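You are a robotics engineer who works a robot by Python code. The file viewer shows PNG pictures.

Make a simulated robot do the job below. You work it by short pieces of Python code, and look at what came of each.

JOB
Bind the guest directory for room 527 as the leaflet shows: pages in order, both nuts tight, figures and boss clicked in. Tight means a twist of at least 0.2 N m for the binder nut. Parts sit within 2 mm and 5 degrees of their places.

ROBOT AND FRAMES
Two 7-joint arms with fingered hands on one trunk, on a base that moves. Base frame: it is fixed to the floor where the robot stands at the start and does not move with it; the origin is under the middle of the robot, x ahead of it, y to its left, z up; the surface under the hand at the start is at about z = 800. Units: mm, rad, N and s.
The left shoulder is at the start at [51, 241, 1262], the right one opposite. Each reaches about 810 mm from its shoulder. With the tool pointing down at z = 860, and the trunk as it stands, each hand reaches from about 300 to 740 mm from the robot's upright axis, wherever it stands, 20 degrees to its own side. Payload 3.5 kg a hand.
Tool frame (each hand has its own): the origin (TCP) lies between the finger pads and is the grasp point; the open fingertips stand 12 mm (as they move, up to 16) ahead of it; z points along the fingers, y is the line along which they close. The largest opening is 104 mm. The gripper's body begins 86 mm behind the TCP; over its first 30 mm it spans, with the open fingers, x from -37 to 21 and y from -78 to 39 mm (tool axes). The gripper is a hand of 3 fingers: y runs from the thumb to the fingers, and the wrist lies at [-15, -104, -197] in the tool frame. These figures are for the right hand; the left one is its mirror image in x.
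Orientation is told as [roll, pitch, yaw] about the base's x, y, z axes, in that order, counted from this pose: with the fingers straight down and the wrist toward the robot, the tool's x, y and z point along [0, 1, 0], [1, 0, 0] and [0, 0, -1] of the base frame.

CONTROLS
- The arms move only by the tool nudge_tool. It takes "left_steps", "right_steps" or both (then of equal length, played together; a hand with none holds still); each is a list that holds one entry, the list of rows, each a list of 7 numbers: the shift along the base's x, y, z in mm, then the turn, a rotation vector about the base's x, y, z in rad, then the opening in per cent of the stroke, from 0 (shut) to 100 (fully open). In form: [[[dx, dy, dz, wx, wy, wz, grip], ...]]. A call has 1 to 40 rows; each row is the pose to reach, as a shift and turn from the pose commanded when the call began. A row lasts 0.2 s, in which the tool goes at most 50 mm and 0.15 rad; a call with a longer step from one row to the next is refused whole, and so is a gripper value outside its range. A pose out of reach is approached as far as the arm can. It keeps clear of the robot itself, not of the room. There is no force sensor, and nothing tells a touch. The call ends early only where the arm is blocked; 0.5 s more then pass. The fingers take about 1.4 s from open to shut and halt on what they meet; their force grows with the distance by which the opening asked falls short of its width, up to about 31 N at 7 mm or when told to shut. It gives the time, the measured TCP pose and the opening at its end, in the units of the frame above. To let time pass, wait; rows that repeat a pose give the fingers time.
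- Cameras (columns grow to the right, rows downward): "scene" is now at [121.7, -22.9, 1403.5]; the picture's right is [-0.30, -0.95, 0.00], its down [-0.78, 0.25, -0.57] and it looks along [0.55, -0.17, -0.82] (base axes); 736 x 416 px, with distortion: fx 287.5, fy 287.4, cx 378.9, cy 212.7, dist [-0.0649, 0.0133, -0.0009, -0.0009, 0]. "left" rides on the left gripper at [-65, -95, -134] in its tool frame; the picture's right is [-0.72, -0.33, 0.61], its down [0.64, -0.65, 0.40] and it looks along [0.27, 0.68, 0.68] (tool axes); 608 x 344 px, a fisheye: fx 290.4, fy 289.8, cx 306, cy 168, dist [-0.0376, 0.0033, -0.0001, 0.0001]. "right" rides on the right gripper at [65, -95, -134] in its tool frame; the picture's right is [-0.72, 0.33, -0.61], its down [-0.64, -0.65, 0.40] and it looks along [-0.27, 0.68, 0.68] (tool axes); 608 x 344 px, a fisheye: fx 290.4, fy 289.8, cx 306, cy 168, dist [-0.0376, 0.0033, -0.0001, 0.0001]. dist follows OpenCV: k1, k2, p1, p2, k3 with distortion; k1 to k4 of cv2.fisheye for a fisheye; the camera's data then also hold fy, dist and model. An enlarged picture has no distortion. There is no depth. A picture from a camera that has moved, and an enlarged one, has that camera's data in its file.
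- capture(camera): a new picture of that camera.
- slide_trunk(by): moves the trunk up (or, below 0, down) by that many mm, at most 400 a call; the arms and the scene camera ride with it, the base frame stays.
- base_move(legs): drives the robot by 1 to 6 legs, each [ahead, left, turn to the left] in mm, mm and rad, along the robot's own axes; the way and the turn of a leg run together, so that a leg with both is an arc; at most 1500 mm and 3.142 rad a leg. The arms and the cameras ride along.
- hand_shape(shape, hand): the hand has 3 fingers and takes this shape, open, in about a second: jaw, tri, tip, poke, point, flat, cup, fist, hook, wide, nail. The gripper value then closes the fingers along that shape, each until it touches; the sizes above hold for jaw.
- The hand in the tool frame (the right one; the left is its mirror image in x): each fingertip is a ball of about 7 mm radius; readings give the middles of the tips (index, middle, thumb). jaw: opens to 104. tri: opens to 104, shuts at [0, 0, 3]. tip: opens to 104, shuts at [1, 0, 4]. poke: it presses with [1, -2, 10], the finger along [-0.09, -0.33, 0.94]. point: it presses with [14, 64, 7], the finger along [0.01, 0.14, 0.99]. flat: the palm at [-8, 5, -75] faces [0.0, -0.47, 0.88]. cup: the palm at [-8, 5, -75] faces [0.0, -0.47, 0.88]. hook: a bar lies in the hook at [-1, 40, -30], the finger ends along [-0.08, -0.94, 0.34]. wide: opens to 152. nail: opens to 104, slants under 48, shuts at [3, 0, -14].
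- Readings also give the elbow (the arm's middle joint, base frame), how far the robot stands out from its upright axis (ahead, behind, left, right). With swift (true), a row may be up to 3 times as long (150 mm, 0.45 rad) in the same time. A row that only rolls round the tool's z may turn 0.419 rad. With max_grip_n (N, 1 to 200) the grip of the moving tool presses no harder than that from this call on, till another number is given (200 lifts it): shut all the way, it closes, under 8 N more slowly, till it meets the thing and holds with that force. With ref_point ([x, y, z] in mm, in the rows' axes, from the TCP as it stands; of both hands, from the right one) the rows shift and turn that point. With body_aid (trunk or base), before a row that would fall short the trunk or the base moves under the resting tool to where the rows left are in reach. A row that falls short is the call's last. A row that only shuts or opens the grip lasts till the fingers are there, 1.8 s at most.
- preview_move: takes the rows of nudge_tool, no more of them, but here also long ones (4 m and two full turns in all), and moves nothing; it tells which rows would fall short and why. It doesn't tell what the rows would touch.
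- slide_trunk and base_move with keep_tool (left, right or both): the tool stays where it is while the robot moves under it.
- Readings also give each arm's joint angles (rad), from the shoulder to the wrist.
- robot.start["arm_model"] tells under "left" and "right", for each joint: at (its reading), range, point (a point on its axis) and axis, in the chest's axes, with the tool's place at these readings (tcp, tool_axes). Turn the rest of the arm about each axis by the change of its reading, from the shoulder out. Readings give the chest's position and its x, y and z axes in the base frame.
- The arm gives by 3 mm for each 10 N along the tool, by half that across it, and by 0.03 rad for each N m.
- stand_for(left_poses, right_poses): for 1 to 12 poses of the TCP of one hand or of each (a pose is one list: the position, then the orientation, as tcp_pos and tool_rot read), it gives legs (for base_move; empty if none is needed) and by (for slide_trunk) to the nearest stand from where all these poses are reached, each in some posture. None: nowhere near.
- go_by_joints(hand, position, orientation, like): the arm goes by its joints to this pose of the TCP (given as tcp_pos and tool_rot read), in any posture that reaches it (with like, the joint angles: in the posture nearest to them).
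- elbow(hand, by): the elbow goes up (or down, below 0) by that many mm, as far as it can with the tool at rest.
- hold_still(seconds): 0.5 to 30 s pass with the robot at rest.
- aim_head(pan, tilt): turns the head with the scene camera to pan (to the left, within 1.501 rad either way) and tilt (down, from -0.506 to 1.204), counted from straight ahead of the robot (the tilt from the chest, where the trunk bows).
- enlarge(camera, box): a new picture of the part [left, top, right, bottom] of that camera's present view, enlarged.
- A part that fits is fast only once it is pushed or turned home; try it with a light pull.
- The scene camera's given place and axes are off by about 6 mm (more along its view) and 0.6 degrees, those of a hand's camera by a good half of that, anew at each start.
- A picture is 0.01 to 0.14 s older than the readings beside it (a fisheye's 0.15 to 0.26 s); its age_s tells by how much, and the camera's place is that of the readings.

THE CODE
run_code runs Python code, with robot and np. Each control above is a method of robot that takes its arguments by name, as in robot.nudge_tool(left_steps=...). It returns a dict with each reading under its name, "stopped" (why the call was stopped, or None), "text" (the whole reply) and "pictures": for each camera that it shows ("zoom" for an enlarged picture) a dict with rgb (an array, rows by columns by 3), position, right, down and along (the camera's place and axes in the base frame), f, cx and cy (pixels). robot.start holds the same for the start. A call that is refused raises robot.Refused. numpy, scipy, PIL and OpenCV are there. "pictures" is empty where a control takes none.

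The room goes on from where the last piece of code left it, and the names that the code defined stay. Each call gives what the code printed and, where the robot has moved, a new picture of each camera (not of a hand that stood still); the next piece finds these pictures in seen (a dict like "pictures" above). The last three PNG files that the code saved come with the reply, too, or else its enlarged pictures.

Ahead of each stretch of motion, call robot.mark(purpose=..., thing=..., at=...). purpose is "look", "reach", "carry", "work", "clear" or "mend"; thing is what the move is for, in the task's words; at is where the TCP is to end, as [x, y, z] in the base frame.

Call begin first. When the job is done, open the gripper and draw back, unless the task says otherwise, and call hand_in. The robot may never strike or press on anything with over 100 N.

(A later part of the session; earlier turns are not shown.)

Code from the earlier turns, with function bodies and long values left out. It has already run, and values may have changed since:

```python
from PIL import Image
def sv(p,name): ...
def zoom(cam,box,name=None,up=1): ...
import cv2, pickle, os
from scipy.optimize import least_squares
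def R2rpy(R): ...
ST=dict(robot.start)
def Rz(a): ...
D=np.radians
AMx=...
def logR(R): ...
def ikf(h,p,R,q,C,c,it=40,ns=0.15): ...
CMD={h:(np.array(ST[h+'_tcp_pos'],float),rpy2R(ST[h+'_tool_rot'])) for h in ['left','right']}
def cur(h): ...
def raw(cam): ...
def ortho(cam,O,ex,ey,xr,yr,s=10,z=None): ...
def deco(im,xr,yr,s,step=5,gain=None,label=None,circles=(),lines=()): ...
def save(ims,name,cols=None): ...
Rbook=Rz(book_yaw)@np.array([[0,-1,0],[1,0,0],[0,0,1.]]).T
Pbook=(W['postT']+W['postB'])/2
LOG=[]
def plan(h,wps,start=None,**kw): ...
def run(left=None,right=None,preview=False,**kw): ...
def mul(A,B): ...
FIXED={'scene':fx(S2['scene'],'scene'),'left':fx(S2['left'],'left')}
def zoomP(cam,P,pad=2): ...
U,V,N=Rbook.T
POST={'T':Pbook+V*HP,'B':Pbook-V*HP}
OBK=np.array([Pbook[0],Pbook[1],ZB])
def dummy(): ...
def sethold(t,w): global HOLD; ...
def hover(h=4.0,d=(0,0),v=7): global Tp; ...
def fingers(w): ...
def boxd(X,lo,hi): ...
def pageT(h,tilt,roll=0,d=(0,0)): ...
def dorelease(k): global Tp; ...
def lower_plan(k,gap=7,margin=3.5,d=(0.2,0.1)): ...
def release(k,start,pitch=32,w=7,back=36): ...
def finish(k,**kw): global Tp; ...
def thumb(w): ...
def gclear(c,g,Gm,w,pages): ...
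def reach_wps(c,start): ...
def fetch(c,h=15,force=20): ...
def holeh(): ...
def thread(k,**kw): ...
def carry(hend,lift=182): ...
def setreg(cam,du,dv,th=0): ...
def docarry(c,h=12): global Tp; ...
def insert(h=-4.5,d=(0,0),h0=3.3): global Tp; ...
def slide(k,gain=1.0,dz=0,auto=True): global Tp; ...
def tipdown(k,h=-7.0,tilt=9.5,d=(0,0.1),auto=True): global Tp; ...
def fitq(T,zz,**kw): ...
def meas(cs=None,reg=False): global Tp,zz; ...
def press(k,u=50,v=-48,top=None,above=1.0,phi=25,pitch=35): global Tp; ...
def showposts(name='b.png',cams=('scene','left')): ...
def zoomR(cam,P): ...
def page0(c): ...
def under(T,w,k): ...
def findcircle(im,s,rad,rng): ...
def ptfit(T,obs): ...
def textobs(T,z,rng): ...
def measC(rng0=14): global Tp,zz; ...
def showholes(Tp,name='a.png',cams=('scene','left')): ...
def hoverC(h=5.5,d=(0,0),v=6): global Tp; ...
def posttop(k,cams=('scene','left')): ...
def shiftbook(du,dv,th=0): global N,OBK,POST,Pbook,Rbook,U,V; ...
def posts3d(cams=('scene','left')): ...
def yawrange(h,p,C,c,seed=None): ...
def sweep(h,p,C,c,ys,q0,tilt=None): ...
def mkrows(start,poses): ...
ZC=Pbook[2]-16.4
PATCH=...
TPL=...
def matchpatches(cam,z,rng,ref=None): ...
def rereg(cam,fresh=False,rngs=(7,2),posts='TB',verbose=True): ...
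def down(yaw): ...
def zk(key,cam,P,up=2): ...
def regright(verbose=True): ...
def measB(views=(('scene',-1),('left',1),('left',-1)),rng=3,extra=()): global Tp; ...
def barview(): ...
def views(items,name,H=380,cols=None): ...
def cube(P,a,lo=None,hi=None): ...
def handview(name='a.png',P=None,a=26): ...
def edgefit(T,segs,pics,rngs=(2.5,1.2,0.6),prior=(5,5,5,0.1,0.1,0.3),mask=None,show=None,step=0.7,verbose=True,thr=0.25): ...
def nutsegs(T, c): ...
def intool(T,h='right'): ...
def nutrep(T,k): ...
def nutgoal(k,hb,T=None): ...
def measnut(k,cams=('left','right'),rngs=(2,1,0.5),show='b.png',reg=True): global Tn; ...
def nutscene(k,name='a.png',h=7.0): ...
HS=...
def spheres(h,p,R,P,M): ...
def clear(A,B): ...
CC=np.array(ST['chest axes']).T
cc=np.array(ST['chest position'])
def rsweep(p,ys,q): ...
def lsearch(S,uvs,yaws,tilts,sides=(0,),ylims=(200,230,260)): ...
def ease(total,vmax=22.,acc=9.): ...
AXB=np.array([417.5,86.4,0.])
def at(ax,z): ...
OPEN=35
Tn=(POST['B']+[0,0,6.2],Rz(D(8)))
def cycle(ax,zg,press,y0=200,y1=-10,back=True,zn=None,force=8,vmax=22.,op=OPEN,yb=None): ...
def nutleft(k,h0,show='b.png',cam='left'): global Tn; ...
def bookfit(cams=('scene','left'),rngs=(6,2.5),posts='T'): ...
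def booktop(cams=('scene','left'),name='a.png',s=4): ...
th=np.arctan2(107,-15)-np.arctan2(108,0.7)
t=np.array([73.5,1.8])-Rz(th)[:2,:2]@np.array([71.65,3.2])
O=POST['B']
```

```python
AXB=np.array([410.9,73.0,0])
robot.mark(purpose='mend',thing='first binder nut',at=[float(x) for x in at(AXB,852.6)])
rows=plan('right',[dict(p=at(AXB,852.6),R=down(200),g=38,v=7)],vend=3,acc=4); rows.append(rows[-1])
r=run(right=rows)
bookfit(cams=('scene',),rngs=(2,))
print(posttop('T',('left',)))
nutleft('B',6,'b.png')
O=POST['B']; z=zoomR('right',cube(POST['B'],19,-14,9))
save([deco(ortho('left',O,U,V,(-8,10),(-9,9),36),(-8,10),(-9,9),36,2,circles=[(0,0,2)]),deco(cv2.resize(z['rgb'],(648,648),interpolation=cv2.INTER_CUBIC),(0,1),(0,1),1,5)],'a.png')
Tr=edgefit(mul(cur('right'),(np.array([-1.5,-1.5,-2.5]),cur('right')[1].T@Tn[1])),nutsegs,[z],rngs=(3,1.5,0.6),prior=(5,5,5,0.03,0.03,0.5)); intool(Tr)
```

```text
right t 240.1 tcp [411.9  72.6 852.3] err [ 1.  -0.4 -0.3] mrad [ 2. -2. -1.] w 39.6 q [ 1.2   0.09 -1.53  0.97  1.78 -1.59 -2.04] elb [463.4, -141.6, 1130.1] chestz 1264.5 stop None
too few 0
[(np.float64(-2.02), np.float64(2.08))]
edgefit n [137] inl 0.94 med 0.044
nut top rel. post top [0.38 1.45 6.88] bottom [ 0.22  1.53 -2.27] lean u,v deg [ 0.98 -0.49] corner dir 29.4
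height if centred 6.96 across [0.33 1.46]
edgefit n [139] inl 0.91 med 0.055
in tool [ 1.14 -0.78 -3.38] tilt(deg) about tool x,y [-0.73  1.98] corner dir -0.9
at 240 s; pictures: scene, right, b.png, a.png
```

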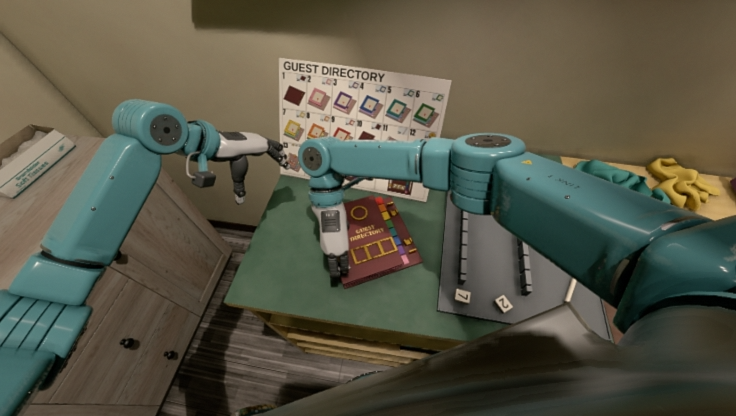

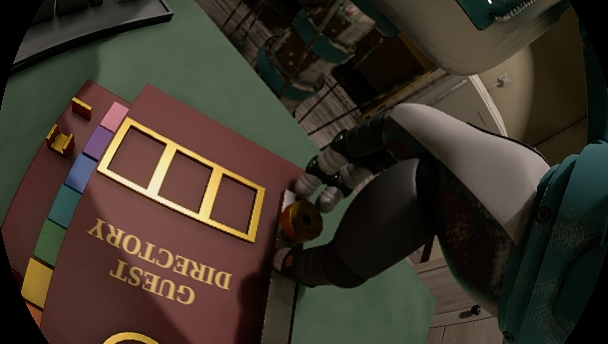

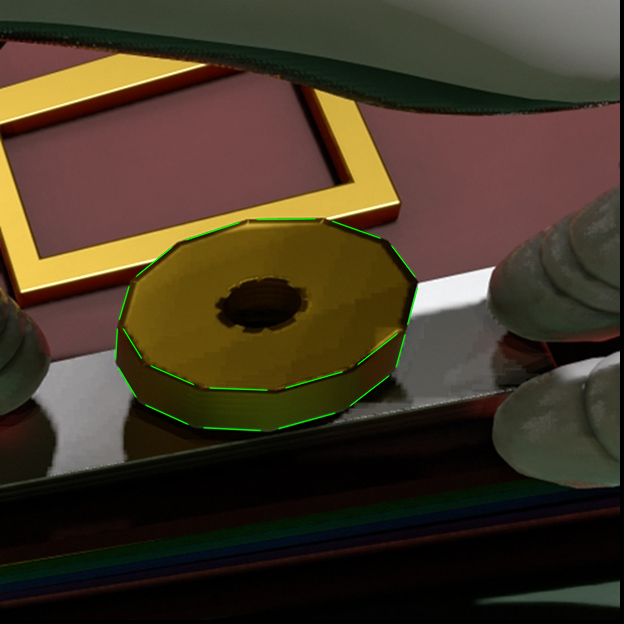

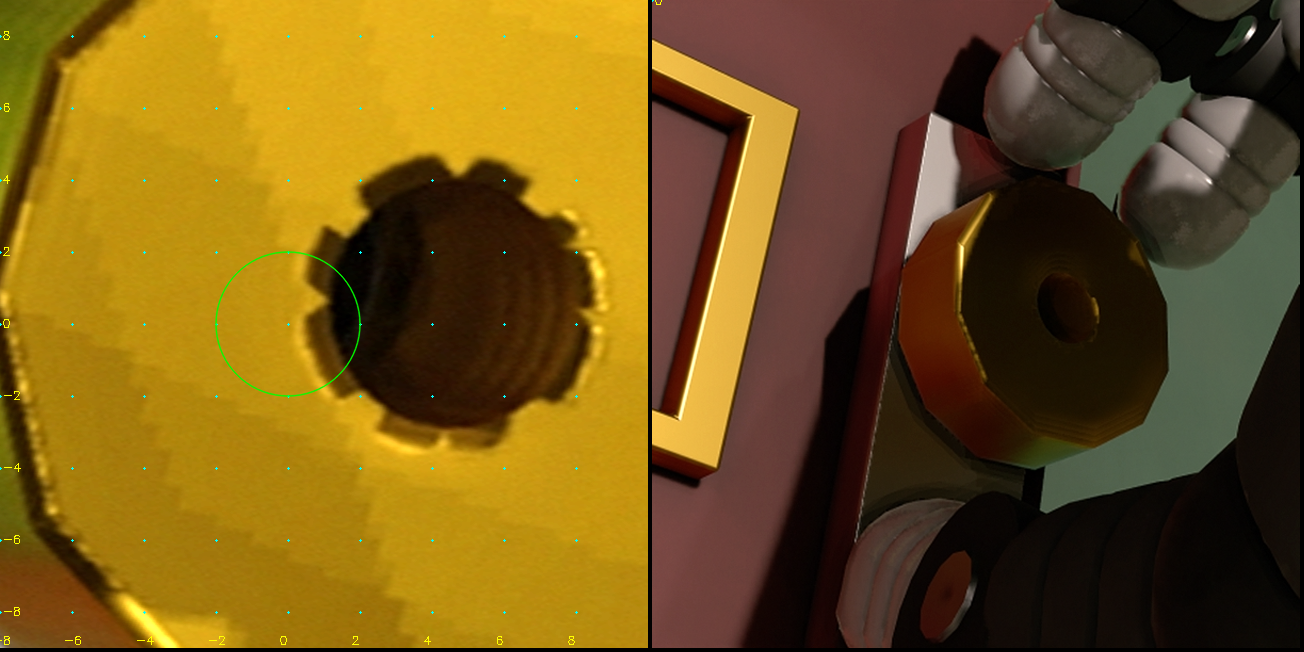

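```python
def booksearch(cam='scene',R=30,ths=range(-12,13,1)):
    z=zoomP(cam,[OBK+Rbook@[a,b,28] for a in(-30,150) for b in(-115,0,115)]); best=None; O=np.array([Pbook[0],Pbook[1],ZC])
    for t in ths:
        Rr=Rz(D(t))@Rbook; acc=0
        for i in (0,1,2,4,5):
            a,b,h,e=PATCH[i]; P=O+Rbook@[72,0,0]+Rr@[a-72,b,h]
            im=cv2.cvtColor(ortho(cam,P,Rr[:,0],Rr[:,1],(-e-R,e+R),(-e-R,e+R),2,z),cv2.COLOR_RGB2GRAY).astype(np.float32)
            tp=cv2.resize(TPL[cam][i],None,fx=1/3,fy=1/3,interpolation=cv2.INTER_AREA); acc=acc+cv2.matchTemplate(im,tp,cv2.TM_CCOEFF_NORMED)
        y,x=np.unravel_index(acc.argmax(),acc.shape)
        if best is None or acc.max()>best[0]: best=(acc.max(),t,O+Rbook@[72,0,0]+Rr@[x/2-R-72,R-y/2,0])
    d=(best[2]-O)@Rbook; print('search',round(best[0]/5,2),best[1],d); shiftbook(d[0],d[1],D(best[1]))
booksearch(); bookfit(cams=('scene',),rngs=(3,2))
print(posttop('T',('left',)))
nutleft('B',7,None)
booktop()
print(raw('scene').get('age_s'),raw('left').get('age_s'),raw('right').get('age_s'))
```

```text
search 0.94 5 [-4.41  1.35  0.  ]
7 du,dv,deg [ 0.06 -0.14] 0.11 res [0.19 0.16 0.14 0.09 0.1  0.22 0.44]
7 du,dv,deg [-0. -0.] 0.0 res [0.2  0.16 0.14 0.09 0.1  0.22 0.43]
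Pbook [453.5   99.17 848.58] yaw 36.51 B [413.39  69.48 848.58] T [493.6  128.86 848.58]
[(np.float64(0.78), np.float64(-0.22))]
edgefit n [139] inl 0.93 med 0.035
nut top rel. post top [ 0.52 -0.06  6.47] bottom [ 0.38  0.03 -2.68] lean u,v deg [ 0.87 -0.54] corner dir 29.2
height if centred 7.26 across [0.03 0.1 ]
0.089 0.201 0.238
at 240 s; pictures: a.png
```

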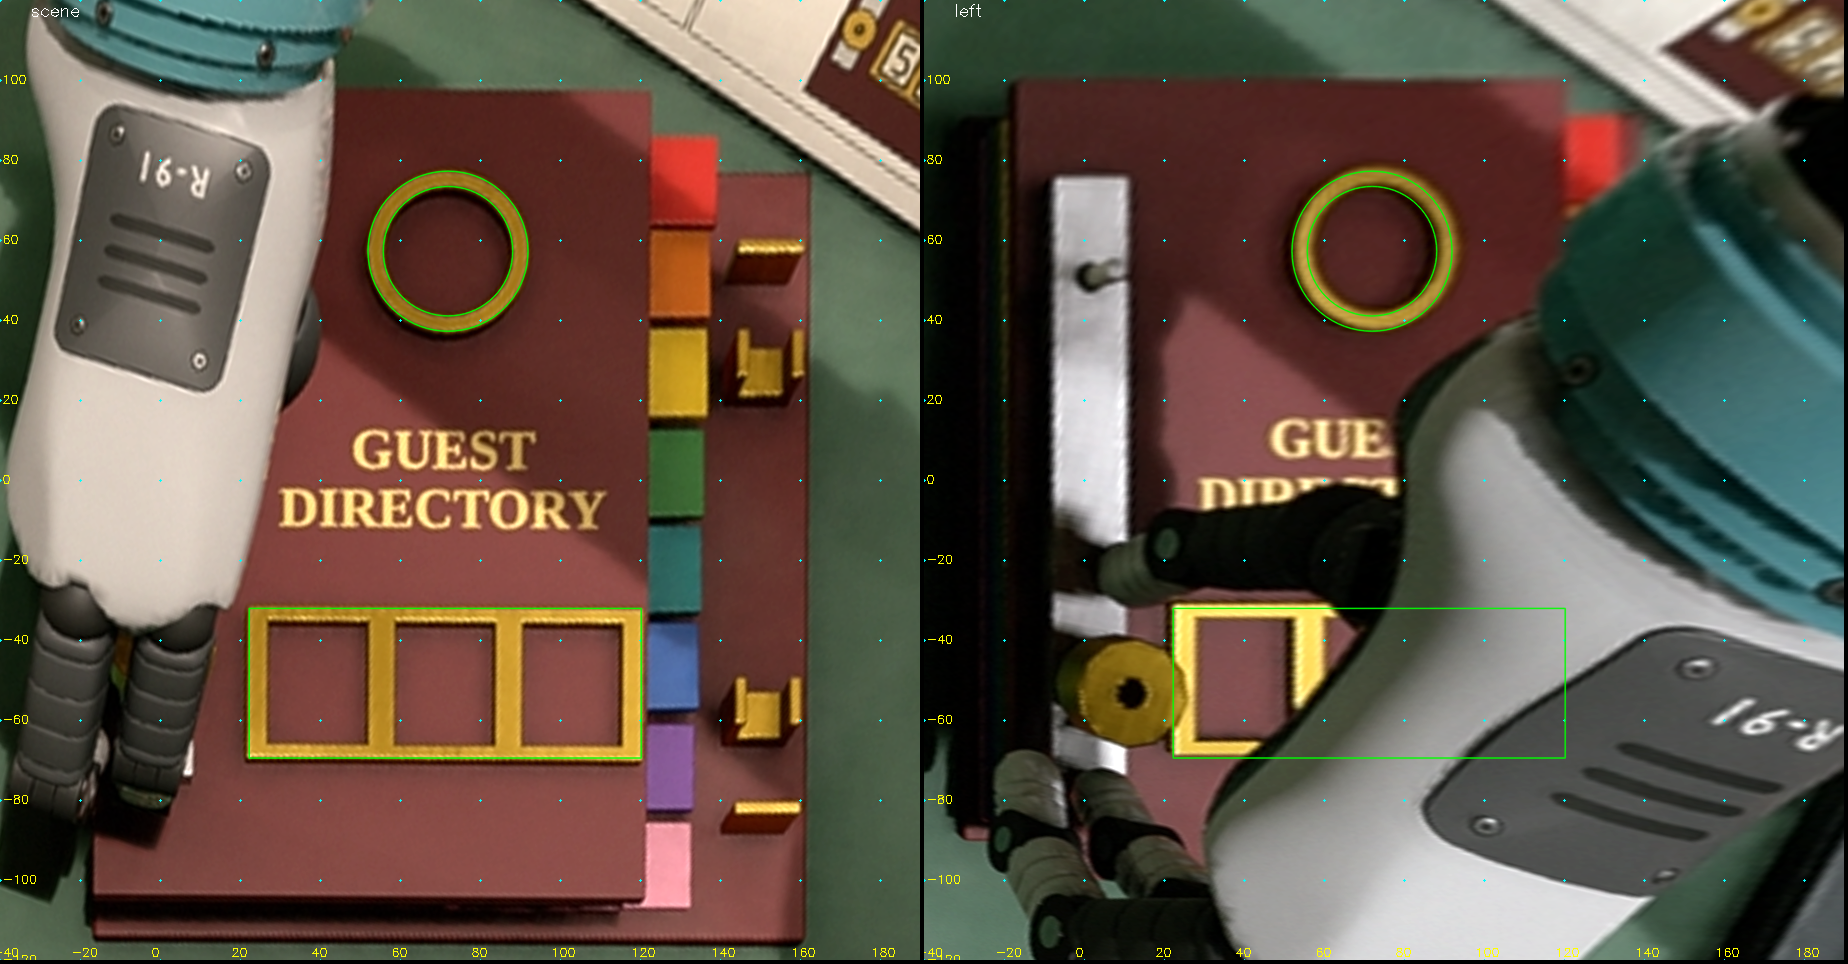

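```python
AXB=np.array([411.6,71.2,0])
def roll(ax,z,y0,y1,g,vmax=11.,acc=5.): return [(at(ax,z),down(y0+a),g) for a in ease(y1-y0,vmax,acc)]
zg=852.6
P=[(at(AXB,zg),down(200),30),(at(AXB,zg),down(200),0),(at(AXB,zg-1.3),down(197),0)]+roll(AXB,zg-1.3,197,110,0); P.append(P[-1])
robot.mark(purpose='work',thing='first binder nut',at=[float(x) for x in P[-1][0]])
r=run(right=mkrows(CMD['right'],P),max_grip_n=10)
print(ST['right_fingertips'])
def holeview(k,cam='scene',h=0):
    O=POST[k]+[0,0,h]; z=zoomP(cam,cube(O,13,-4,8)); d=(O-z['position'])@Rbook; d/=-d[2]; print(cam,'parallax',d[:2])
    return deco(ortho(cam,O,U,V,(-16,16),(-16,20),22,z),(-16,16),(-16,20),22,2,circles=[(0,0,2)])
bookfit(cams=('scene',),rngs=(4,2)); print(posttop('T',('left',)))
save([holeview('B')],'a.png')
```

```text
right t 243.7 tcp [411.   71.9 852.9] err [-0.6  0.7  1.6] mrad [ 7. -2.  1.] w 15.1 q [ 1.04  0.59 -1.5   1.77  1.1  -0.76 -0.15] elb [502.0, -294.3, 1105.8] chestz 1264.3 stop None
[[5.9, 12.0, 2.7], [-11.9, 13.2, 4.5], [-1.7, -15.7, 2.5]]
2 du,dv,deg [0.42 0.5 ] -0.04 res [0.01 0.03]
2 du,dv,deg [0. 0.] -0.0 res [0.01 0.03]
Pbook [454.15  99.13 848.58] yaw 36.47 B [414.02  69.47 848.58] T [494.28 128.78 848.58]
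[(np.float64(-0.02), np.float64(-0.42))]
scene parallax [0.04 0.51]
at 244 s; pictures: scene, right, a.png
```

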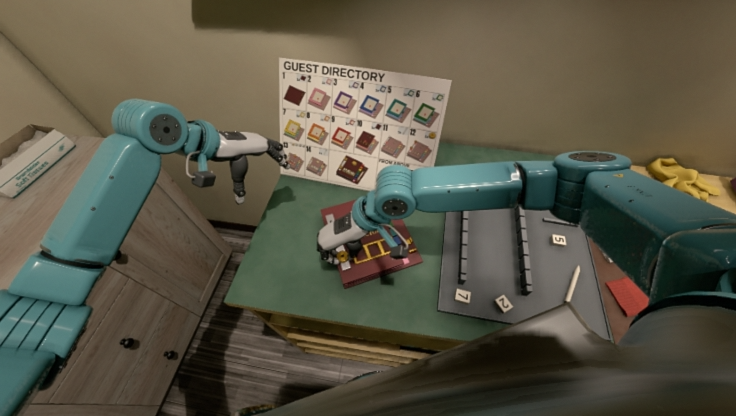

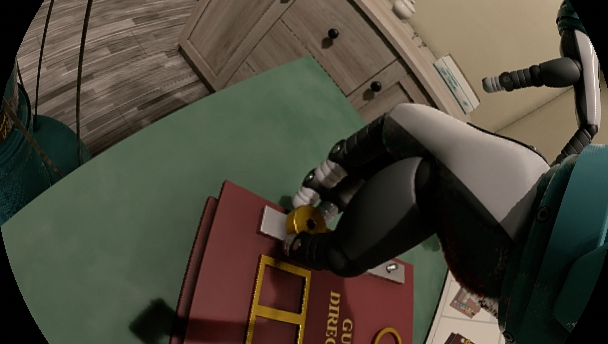

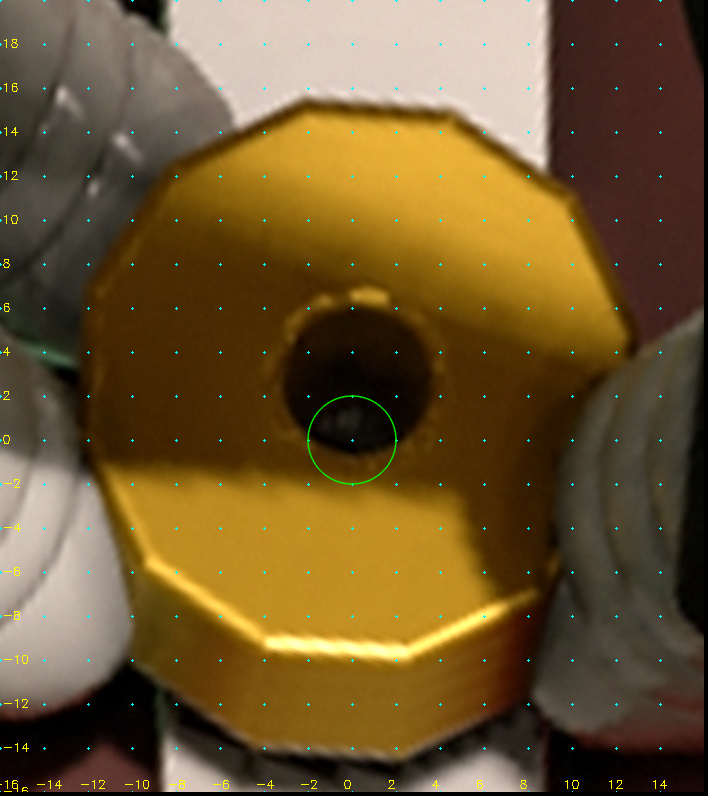

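```python
z=handview('a.png')
Tr=edgefit(mul(cur('right'),(np.array([-1.5,-1.5,-2.5]),cur('right')[1].T@Rz(D(0)))),nutsegs,[z],rngs=(3,1.5,0.6),prior=(5,5,5,0.06,0.06,0.5),show='b.png'); intool(Tr)
zl=zoomP('left',cube(POST['B'],30,-14,9)); Image.fromarray(deco(cv2.resize(zl['rgb'],None,fx=1.3,fy=1.3,interpolation=cv2.INTER_CUBIC),(0,1),(0,1),1,5,gain=2.5)).save('c.png')
```

```text
edgefit n [120] inl 0.53 med 0.186
in tool [  3.48  -7.33 -12.29] tilt(deg) about tool x,y [3.28 4.32] corner dir 8.3
at 244 s; pictures: a.png, b.png, c.png
```

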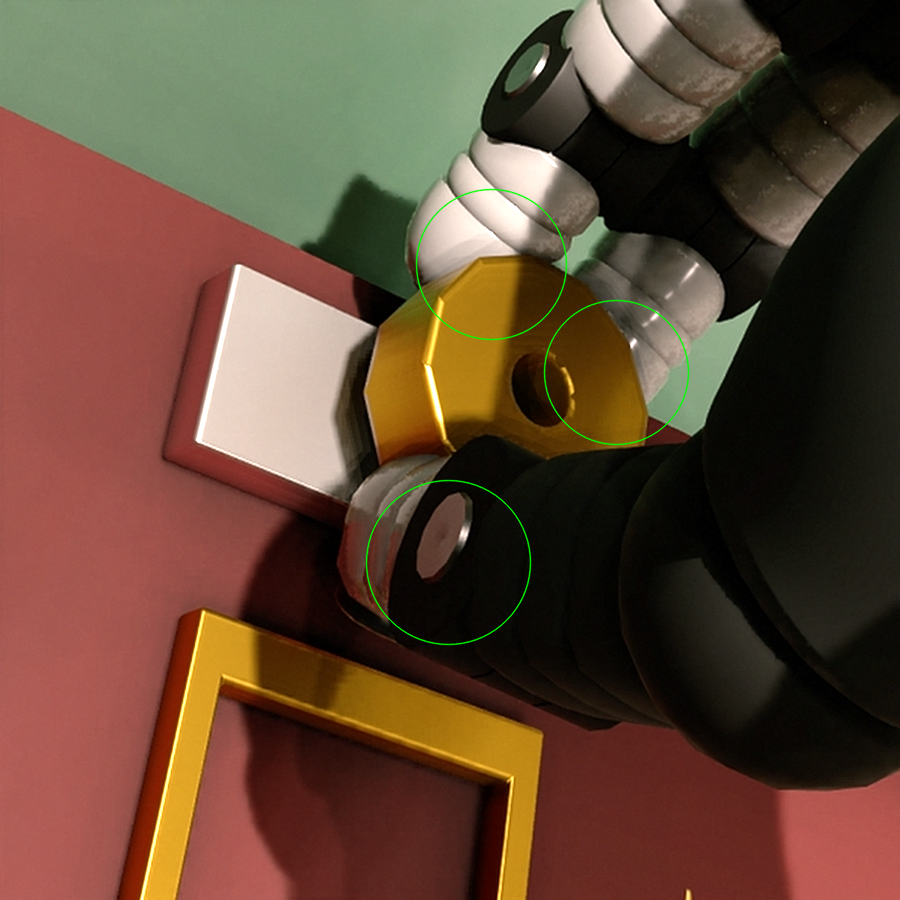

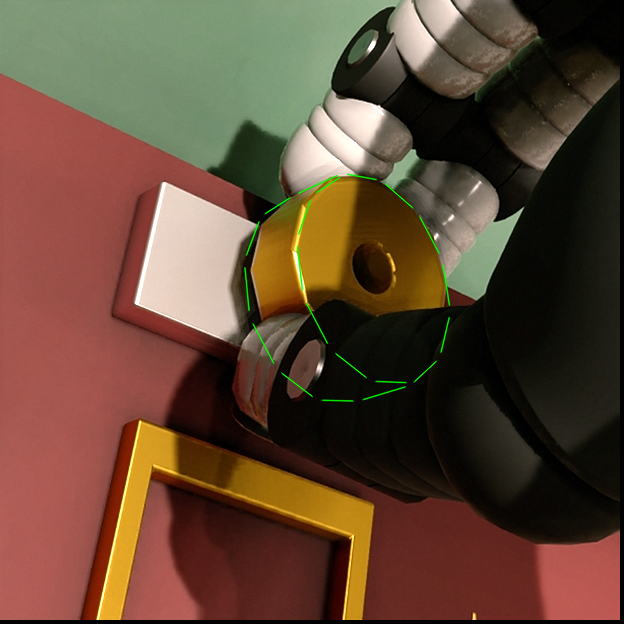

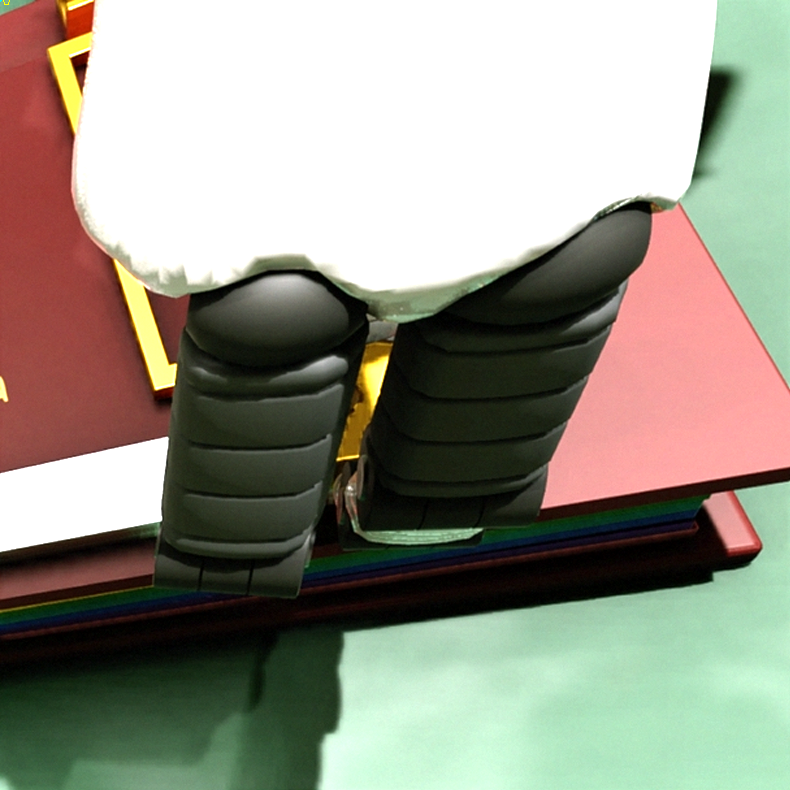

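```python
OPEN=42
def stroke(ax,z,y0,y1,vmax=12.): 
    P=roll(ax,z,y0,y1,0,vmax,5.); return P+[P[-1]]
def backswing(ax,z0,z1,y1,y0,vmax=15.):
    P=[(at(ax,z0),down(y1),OPEN),(at(ax,z1),down(y1+5),OPEN)]+roll(ax,z1,y1+5,y0,OPEN,vmax,6.); return P+[P[-1]]
def grip(ax,z,y): return [(at(ax,z),down(y),0)]
def go(P,**kw): return run(right=mkrows(CMD['right'],P),**kw)
r=go(stroke(AXB,851.3,110,20)+backswing(AXB,851.3,853.2,20,200))
bookfit(cams=('scene',),rngs=(4,2)); print(posttop('T',('left',)))
nutleft('B',5.8,'b.png')
save([holeview('B','left')],'a.png')
```

```text
right t 251.5 tcp [412.4  71.4 853.3] err [0.8 0.2 0.1] mrad [-1.  1.  2.] w 44.4 q [ 1.22  0.1  -1.57  0.98  1.81 -1.58 -2.04] elb [469.6, -142.2, 1138.0] chestz 1264.2 stop None
7 du,dv,deg [-0.03 -0.04] 0.08 res [0.16 0.19 0.04 0.04 0.06 0.14 0.36]
7 du,dv,deg [-0. -0.] 0.0 res [0.16 0.19 0.04 0.05 0.07 0.14 0.37]
Pbook [454.1   99.13 848.58] yaw 36.56 B [414.01  69.4  848.58] T [494.18 128.85 848.58]
[(np.float64(0.38), np.float64(-0.68))]
edgefit n [144] inl 0.85 med 0.035
nut top rel. post top [ 0.02 -0.55  6.55] bottom [-0.11 -0.32 -2.6 ] lean u,v deg [ 0.81 -1.44] corner dir 21.1
height if centred 6.85 across [-0.16 -0.49]
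left parallax [ 0.6  -0.19]
at 251 s; pictures: scene, right, b.png, a.png
```

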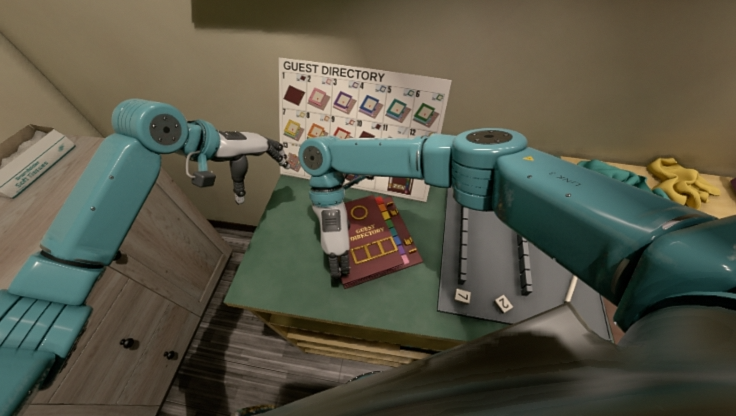

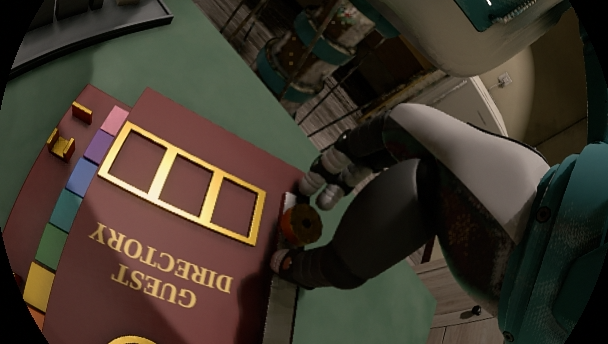

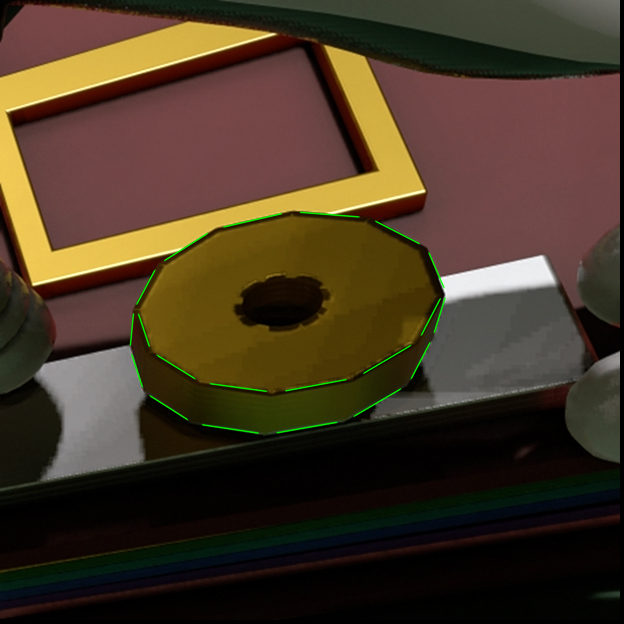

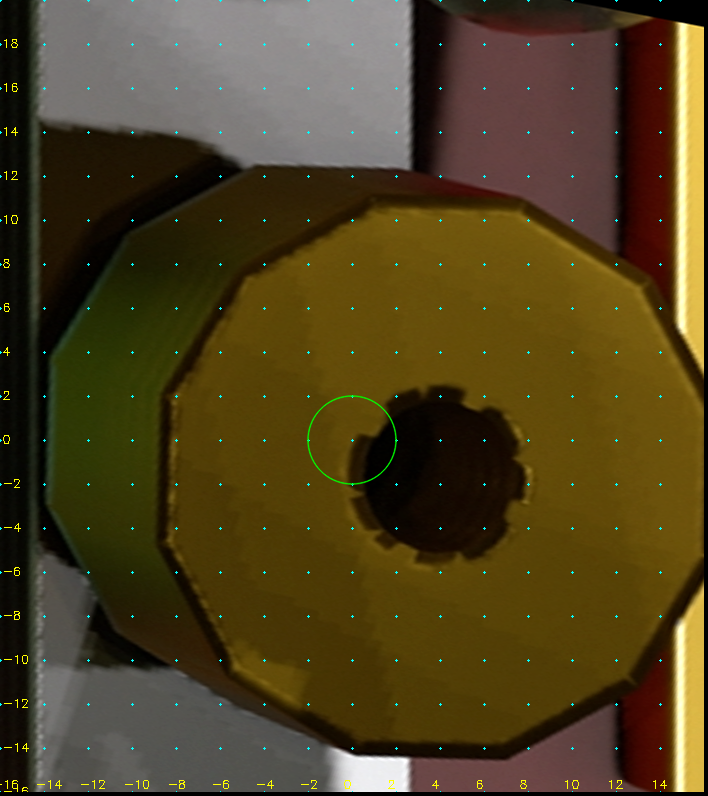

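```python
FH=4.3
def rect(u0,u1,v0,v1,h,m=1.2):
    return [((u0+m,v0,h),(u1-m,v0,h)),((u1,v0+m,h),(u1,v1-m,h)),((u1-m,v1,h),(u0+m,v1,h)),((u0,v1-m,h),(u0,v0+m,h))]
SLOTU=(39.5,71.3,103.2); SLV=-50.8
def booksegs(T,c,ring=True,slots=(0,1,2)):
    h=ZC-848.58+FH
    out=rect(22.3,120.3,-69.5,-32.1,h)
    for i in slots: out+=rect(SLOTU[i]-12.45,SLOTU[i]+12.45,SLV-15.5,SLV+15.5,h)
    if ring:
        for rr in (16.2,20.0):
            Cc=[(72+rr*np.cos(a),57.2+rr*np.sin(a),h) for a in np.linspace(0,2*np.pi,37)]; out+=list(zip(Cc[:-1],Cc[1:]))
    return out
zz=zoomP('scene',[OBK+Rbook@[a,b,31] for a in(15,128) for b in(-75,82)])
Tb=edgefit((Pbook,Rbook),booksegs,[zz],rngs=(1,0.5),prior=(2,2,0.01,1e-4,1e-4,0.03),show='b.png',step=2); print((Tb[0]-Pbook)@Rbook,np.degrees(logR(Tb[1]@Rbook.T)))
def boosted(k,cam,g=9):
    O=POST[k]; z=zoomP(cam,cube(O+[0,0,5],4,-4,4)); return deco(ortho(cam,O,U,V,(-4,10),(-8,6),40,z),(-4,10),(-8,6),40,1,gain=g,circles=[(0,0,2)])
save([boosted('B','left',6)],'a.png')
```

```text
edgefit n [350] inl 0.83 med 0.097
[-0.12  0.07  0.  ] [ 0.   -0.   -0.28]
at 251 s; pictures: b.png, a.png
```

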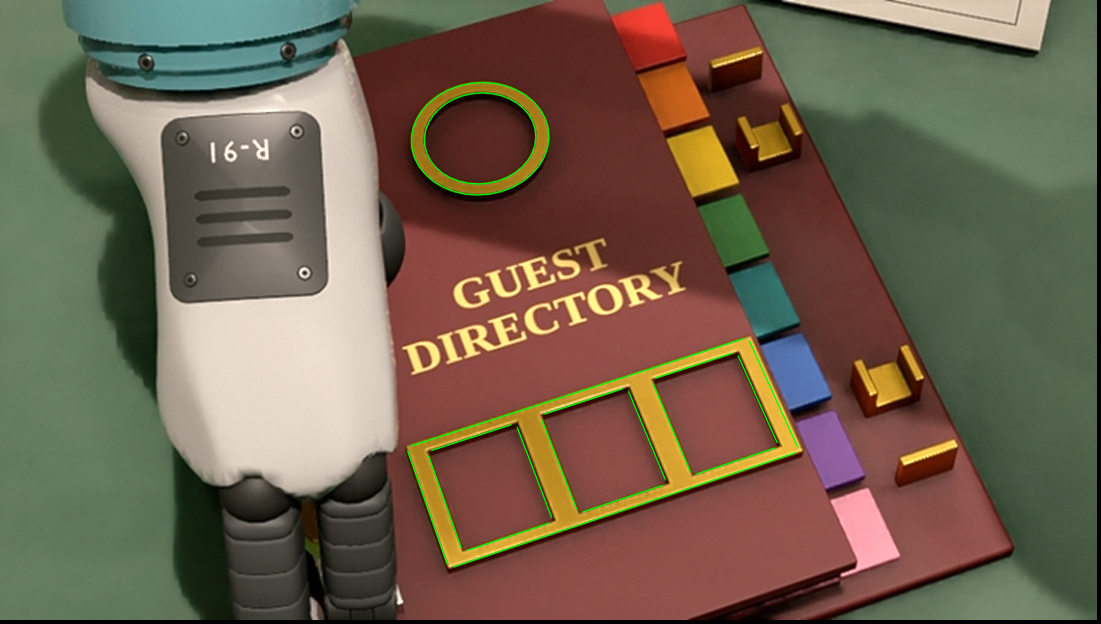

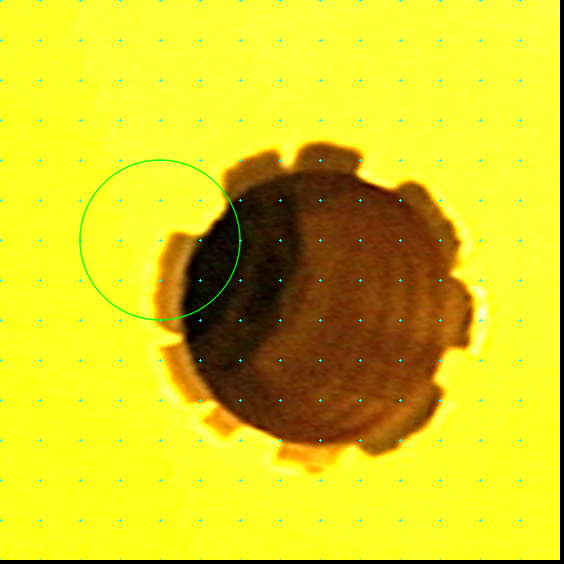

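```python
hB=6.6
def cyc(ax,h,n,y0=200,y1=20,force=8,off=-1.3,zmin=846.4,dh=None):
    dh=(y0-y1)/360 if dh is None else dh
    for i in range(n):
        z=max(848.6+h+off,zmin); h-=dh; z1=max(848.6+h+off,zmin); zc=CMD['right'][0][2]
        P=([(at(ax,z),down(y0),OPEN-8)] if abs(zc-z)>0.05 or np.linalg.norm(CMD['right'][0][:2]-ax[:2])>0.05 else [])+grip(ax,z,y0)+stroke(ax,z,y0,y1)+backswing(ax,z,z1,y1,y0)
        r=go(P,max_grip_n=force)
        if r['stopped']: break
    return h
robot.mark(purpose='work',thing='first binder nut',at=[float(x) for x in at(AXB,852.5)])
hB=cyc(AXB,hB,2)
bookfit(cams=('scene',),rngs=(4,2)); print(posttop('T',('left',)))
nutleft('B',hB,'b.png')
save([boosted('B','left',6)],'a.png')
```

```text
right t 261.5 tcp [412.9  70.9 852.4] err [ 1.3 -0.3 -1. ] mrad [ 4. -0.  6.] w 43.5 q [ 1.24  0.11 -1.61  0.99  1.85 -1.55 -2.05] elb [469.2, -145.6, 1136.9] chestz 1264.8 stop None
right t 270.8 tcp [411.7  70.2 853.2] err [ 0.1 -1.   0.3] mrad [ 4.  3. -0.] w 43.4 q [ 1.26  0.1  -1.67  0.98  1.91 -1.52 -2.06] elb [470.3, -138.6, 1144.3] chestz 1264.4 stop None
6 du,dv,deg [ 0.05 -0.17] -0.03 res [0.14 0.15 0.11 0.06 0.05 0.15]
7 du,dv,deg [-0.03 -0.07] 0.05 res [0.18 0.19 0.03 0.02 0.06 0.15 0.56]
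Pbook [453.92  98.98 848.58] yaw 36.57 B [413.84  69.24 848.58] T [493.99 128.71 848.58]
[(np.float64(0.32), np.float64(-0.48))]
edgefit n [135] inl 0.95 med 0.047
nut top rel. post top [-0.06 -0.27  5.69] bottom [-0.22 -0.21 -3.45] lean u,v deg [ 1.03 -0.44] corner dir 7.7
height if centred 5.74 across [-0.09 -0.26]
at 271 s; pictures: scene, b.png, a.png
```

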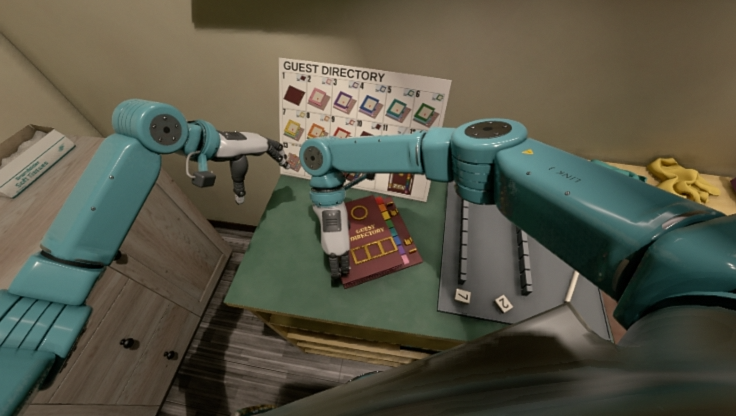

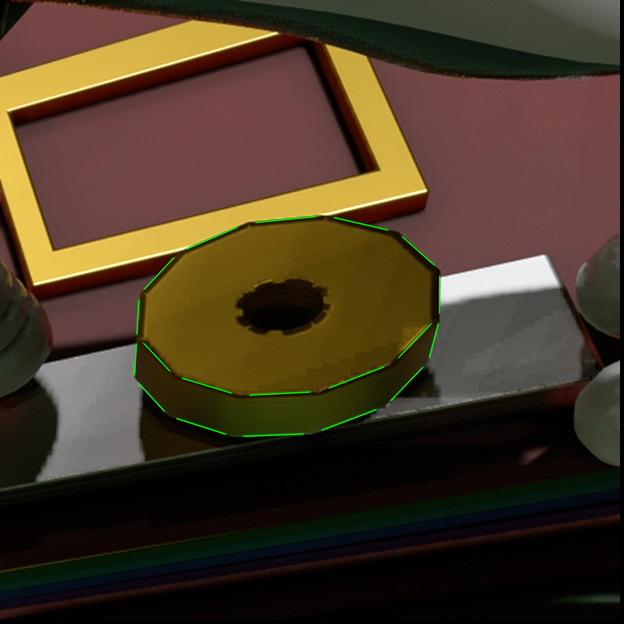

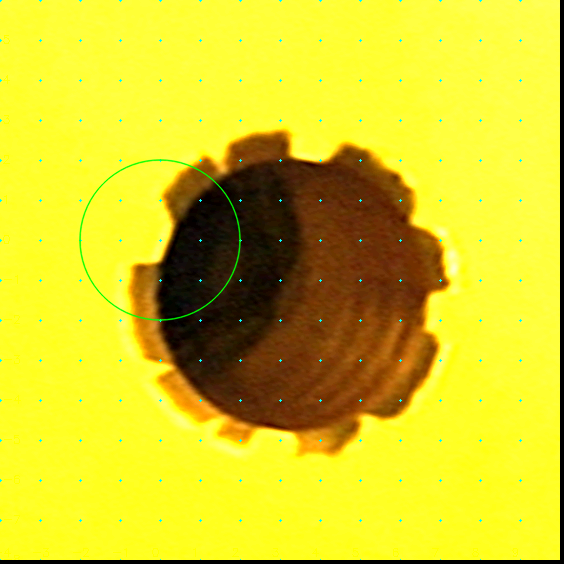

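```python
SB=rsweep(at(AXB,849.),range(-10,261,10),np.array(ST['right_joint angles']))
pL,RL=cur('left'); q,e,m,P=ikf('left',pL,RL,np.array(ST['left_joint angles']),CC,cc,it=5,ns=0); L=spheres('left',pL,RL,P,np.vstack([HS,[[6,59,3,8],[-11,59,3,8],[0,-60,3,8],[0,62,-35,14],[0,-58,-30,12]]]))
print({y:round(clear(L,s)) for y,s in SB.items()})
print(AMx['right']['rg'])
P=roll(AXB,852,200,-10,42,12,5); run(right=mkrows(CMD['right'],P),preview=True)
P=roll(AXB,852,200,245,42,12,5); run(right=mkrows(CMD['right'],P),preview=True)
dummy()
```

```text
{}
[[-1.15  2.97]
 [-0.4   2.57]
 [-2.57  2.57]
 [ 0.03  2.51]
 [-2.86  2.86]
 [-2.01  2.01]
 [-3.    3.  ]]
19 rows; every row is in reach
6 rows; every row is in reach
at 271 s; pictures: scene, a.png
```

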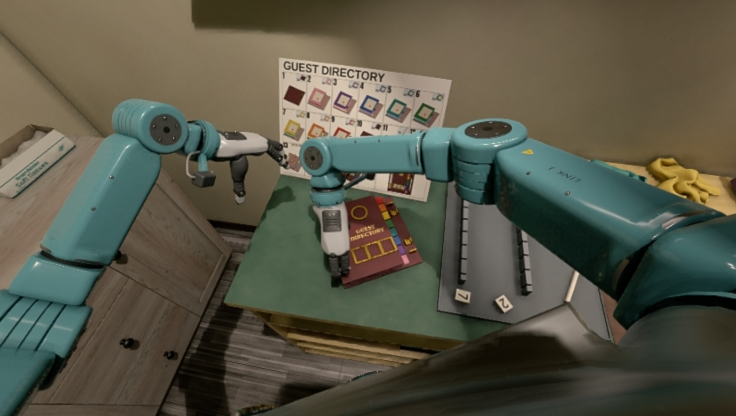

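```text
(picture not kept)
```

```python
SB=rsweep(at(AXB,849.),range(200,261,10),np.array(ST['right_joint angles'])); SB.update(rsweep(at(AXB,849.),range(190,-21,-10),np.array(ST['right_joint angles'])))
print({y:round(clear(L,s)) for y,s in sorted(SB.items())})
```

```text
{-20: 79, -10: 93, 0: 104, 10: 117, 20: 132, 30: 142, 40: 141, 50: 140, 60: 141, 70: 141, 80: 139, 90: 139, 100: 139, 110: 141, 120: 142, 130: 143, 140: 141, 150: 129, 160: 116, 170: 104, 180: 85, 190: 67, 200: 50, 210: 35, 220: 23, 230: 17, 240: 16, 250: 19, 260: 20}
at 271 s; pictures: none, as the robot has not moved
```

```python
def cyc(ax,h,n,y0=210,y1=0,force=8,off=-1.3,zmin=846.4,pitch=1.0,lastback=True):
    dh=(y0-y1)/360*pitch
    for i in range(n):
        z=max(848.6+h+off,zmin); h-=dh; z1=max(848.6+h+off,zmin); pc,Rc=CMD['right']; P=[]
        yc=np.degrees(R2rpy(Rc)[2]); dy=(y0-yc+180)%360-180
        if abs(pc[2]-z)>0.05 or np.linalg.norm(pc[:2]-ax[:2])>0.05 or abs(dy)>0.1:
            m=int(abs(dy)/7)+1; P=[(at(ax,z),down(y0-dy*(1-(j+1)/m)),OPEN) for j in range(m)]
        P+=grip(ax,z,y0)+stroke(ax,z,y0,y1,13.)
        if lastback or i<n-1: P+=backswing(ax,z,z1,y1,y0,16.)
        r=go(P,max_grip_n=force)
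        if r['stopped']: break
    return h
hB=5.6
robot.mark(purpose='work',thing='first binder nut',at=[float(x) for x in at(AXB,850.)])
hB=cyc(AXB,hB,3)
bookfit(cams=('scene',),rngs=(4,2)); print(posttop('T',('left',)),hB)
nutleft('B',hB,'b.png')
save([boosted('B','left',6)],'a.png')
```

```text
right t 280.9 tcp [413.3  68.3 852.3] err [ 1.7  -2.9  -0.02] mrad [ -3.   3. -14.] w 42.3 q [ 1.29  0.04 -1.72  0.91  1.91 -1.59 -2.2 ] elb [462.2, -126.4, 1150.2] chestz 1263.4 stop None
right t 289.8 tcp [411.   72.4 852.2] err [-0.6   1.2   0.47] mrad [ 9. -4.  3.] w 45.9 q [ 1.32  0.03 -1.79  0.92  1.97 -1.55 -2.22] elb [465.6, -120.5, 1156.8] chestz 1265.1 stop None
right t 300.5 tcp [413.6  69.  851.3] err [ 2.   -2.2   0.15] mrad [-5.  1. -4.] w 42.7 q [ 1.33  0.02 -1.82  0.91  2.   -1.55 -2.23] elb [463.5, -120.7, 1159.2] chestz 1263.8 stop None
too few 0
[(np.float64(-0.78), np.float64(-0.08))] 3.85
edgefit n [26] inl 0.69 med 0.098
nut top rel. post top [-3.82  4.37  6.71] bottom [-2.95  4.67 -2.4 ] lean u,v deg [-5.44 -1.88] corner dir 14.4
height if centred -1.15 across [0.89 2.96]
at 301 s; pictures: scene, right, b.png, a.png
```

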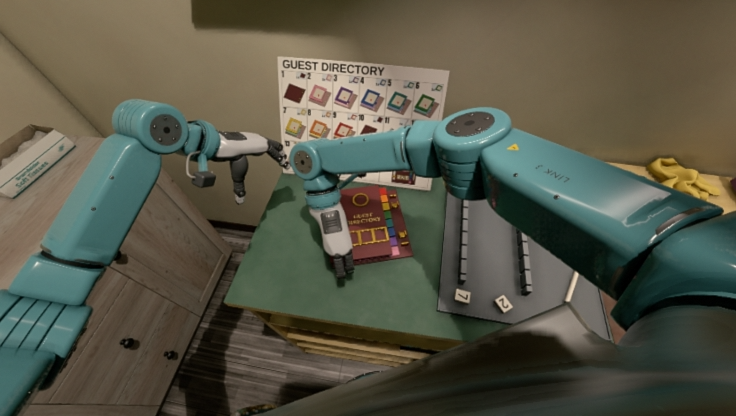

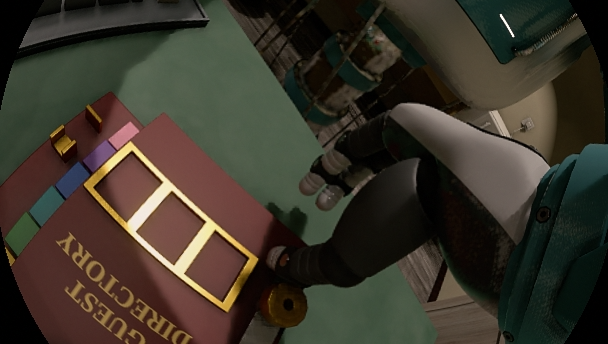

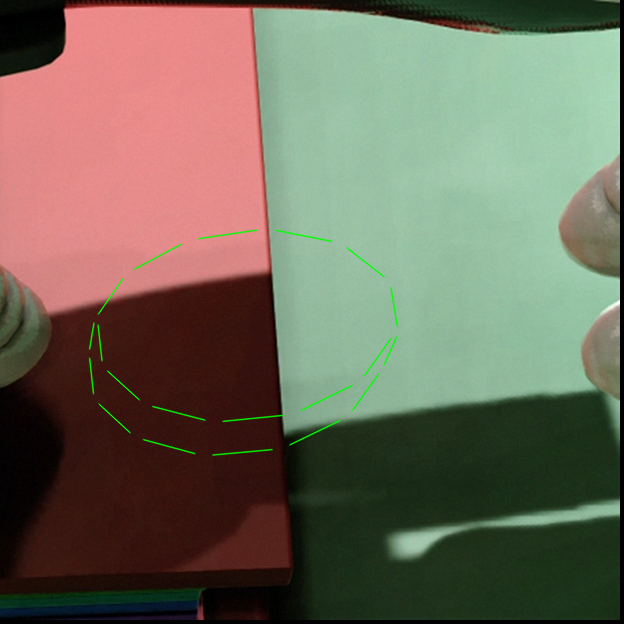

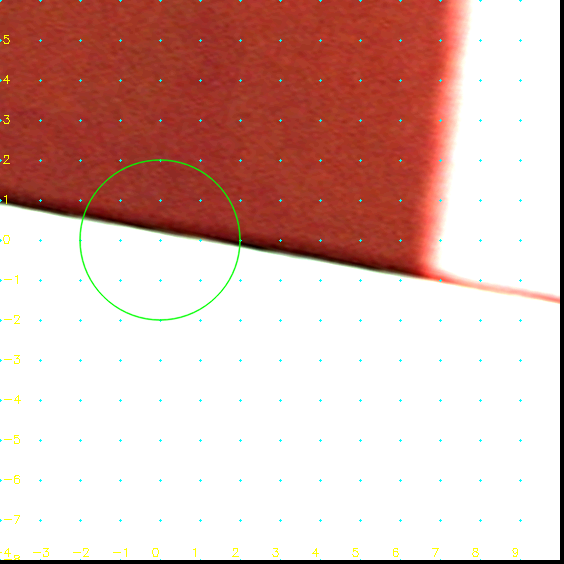

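```python
sv(raw('left'),'a.png')
z=zoom('scene',[250,150,470,290],'b.png',2)
booksearch(R=70,ths=range(-16,8,1)); bookfit(cams=('scene',),rngs=(3,2))
F=FIXED['scene']
X=np.array([1.,0,0]);Y=np.array([0,1.,0])
save([deco(ortho('scene',np.array([0,0,803.]),-Y,X,(-400,150),(330,760),2.5),(-400,150),(330,760),2.5,50)],'c.png')
```

```text
search 0.91 -11 [ 6.12 51.52  0.  ]
5 du,dv,deg [ 0.1  -0.02] 0.08 res [0.14 0.1  0.1  0.06 0.11]
5 du,dv,deg [0.01 0.  ] -0.0 res [0.14 0.1  0.1  0.06 0.11]
Pbook [498.97 124.65 848.58] yaw 25.65 B [453.99 103.06 848.58] T [543.96 146.25 848.58]
at 301 s; pictures: a.png, b.png, c.png
```

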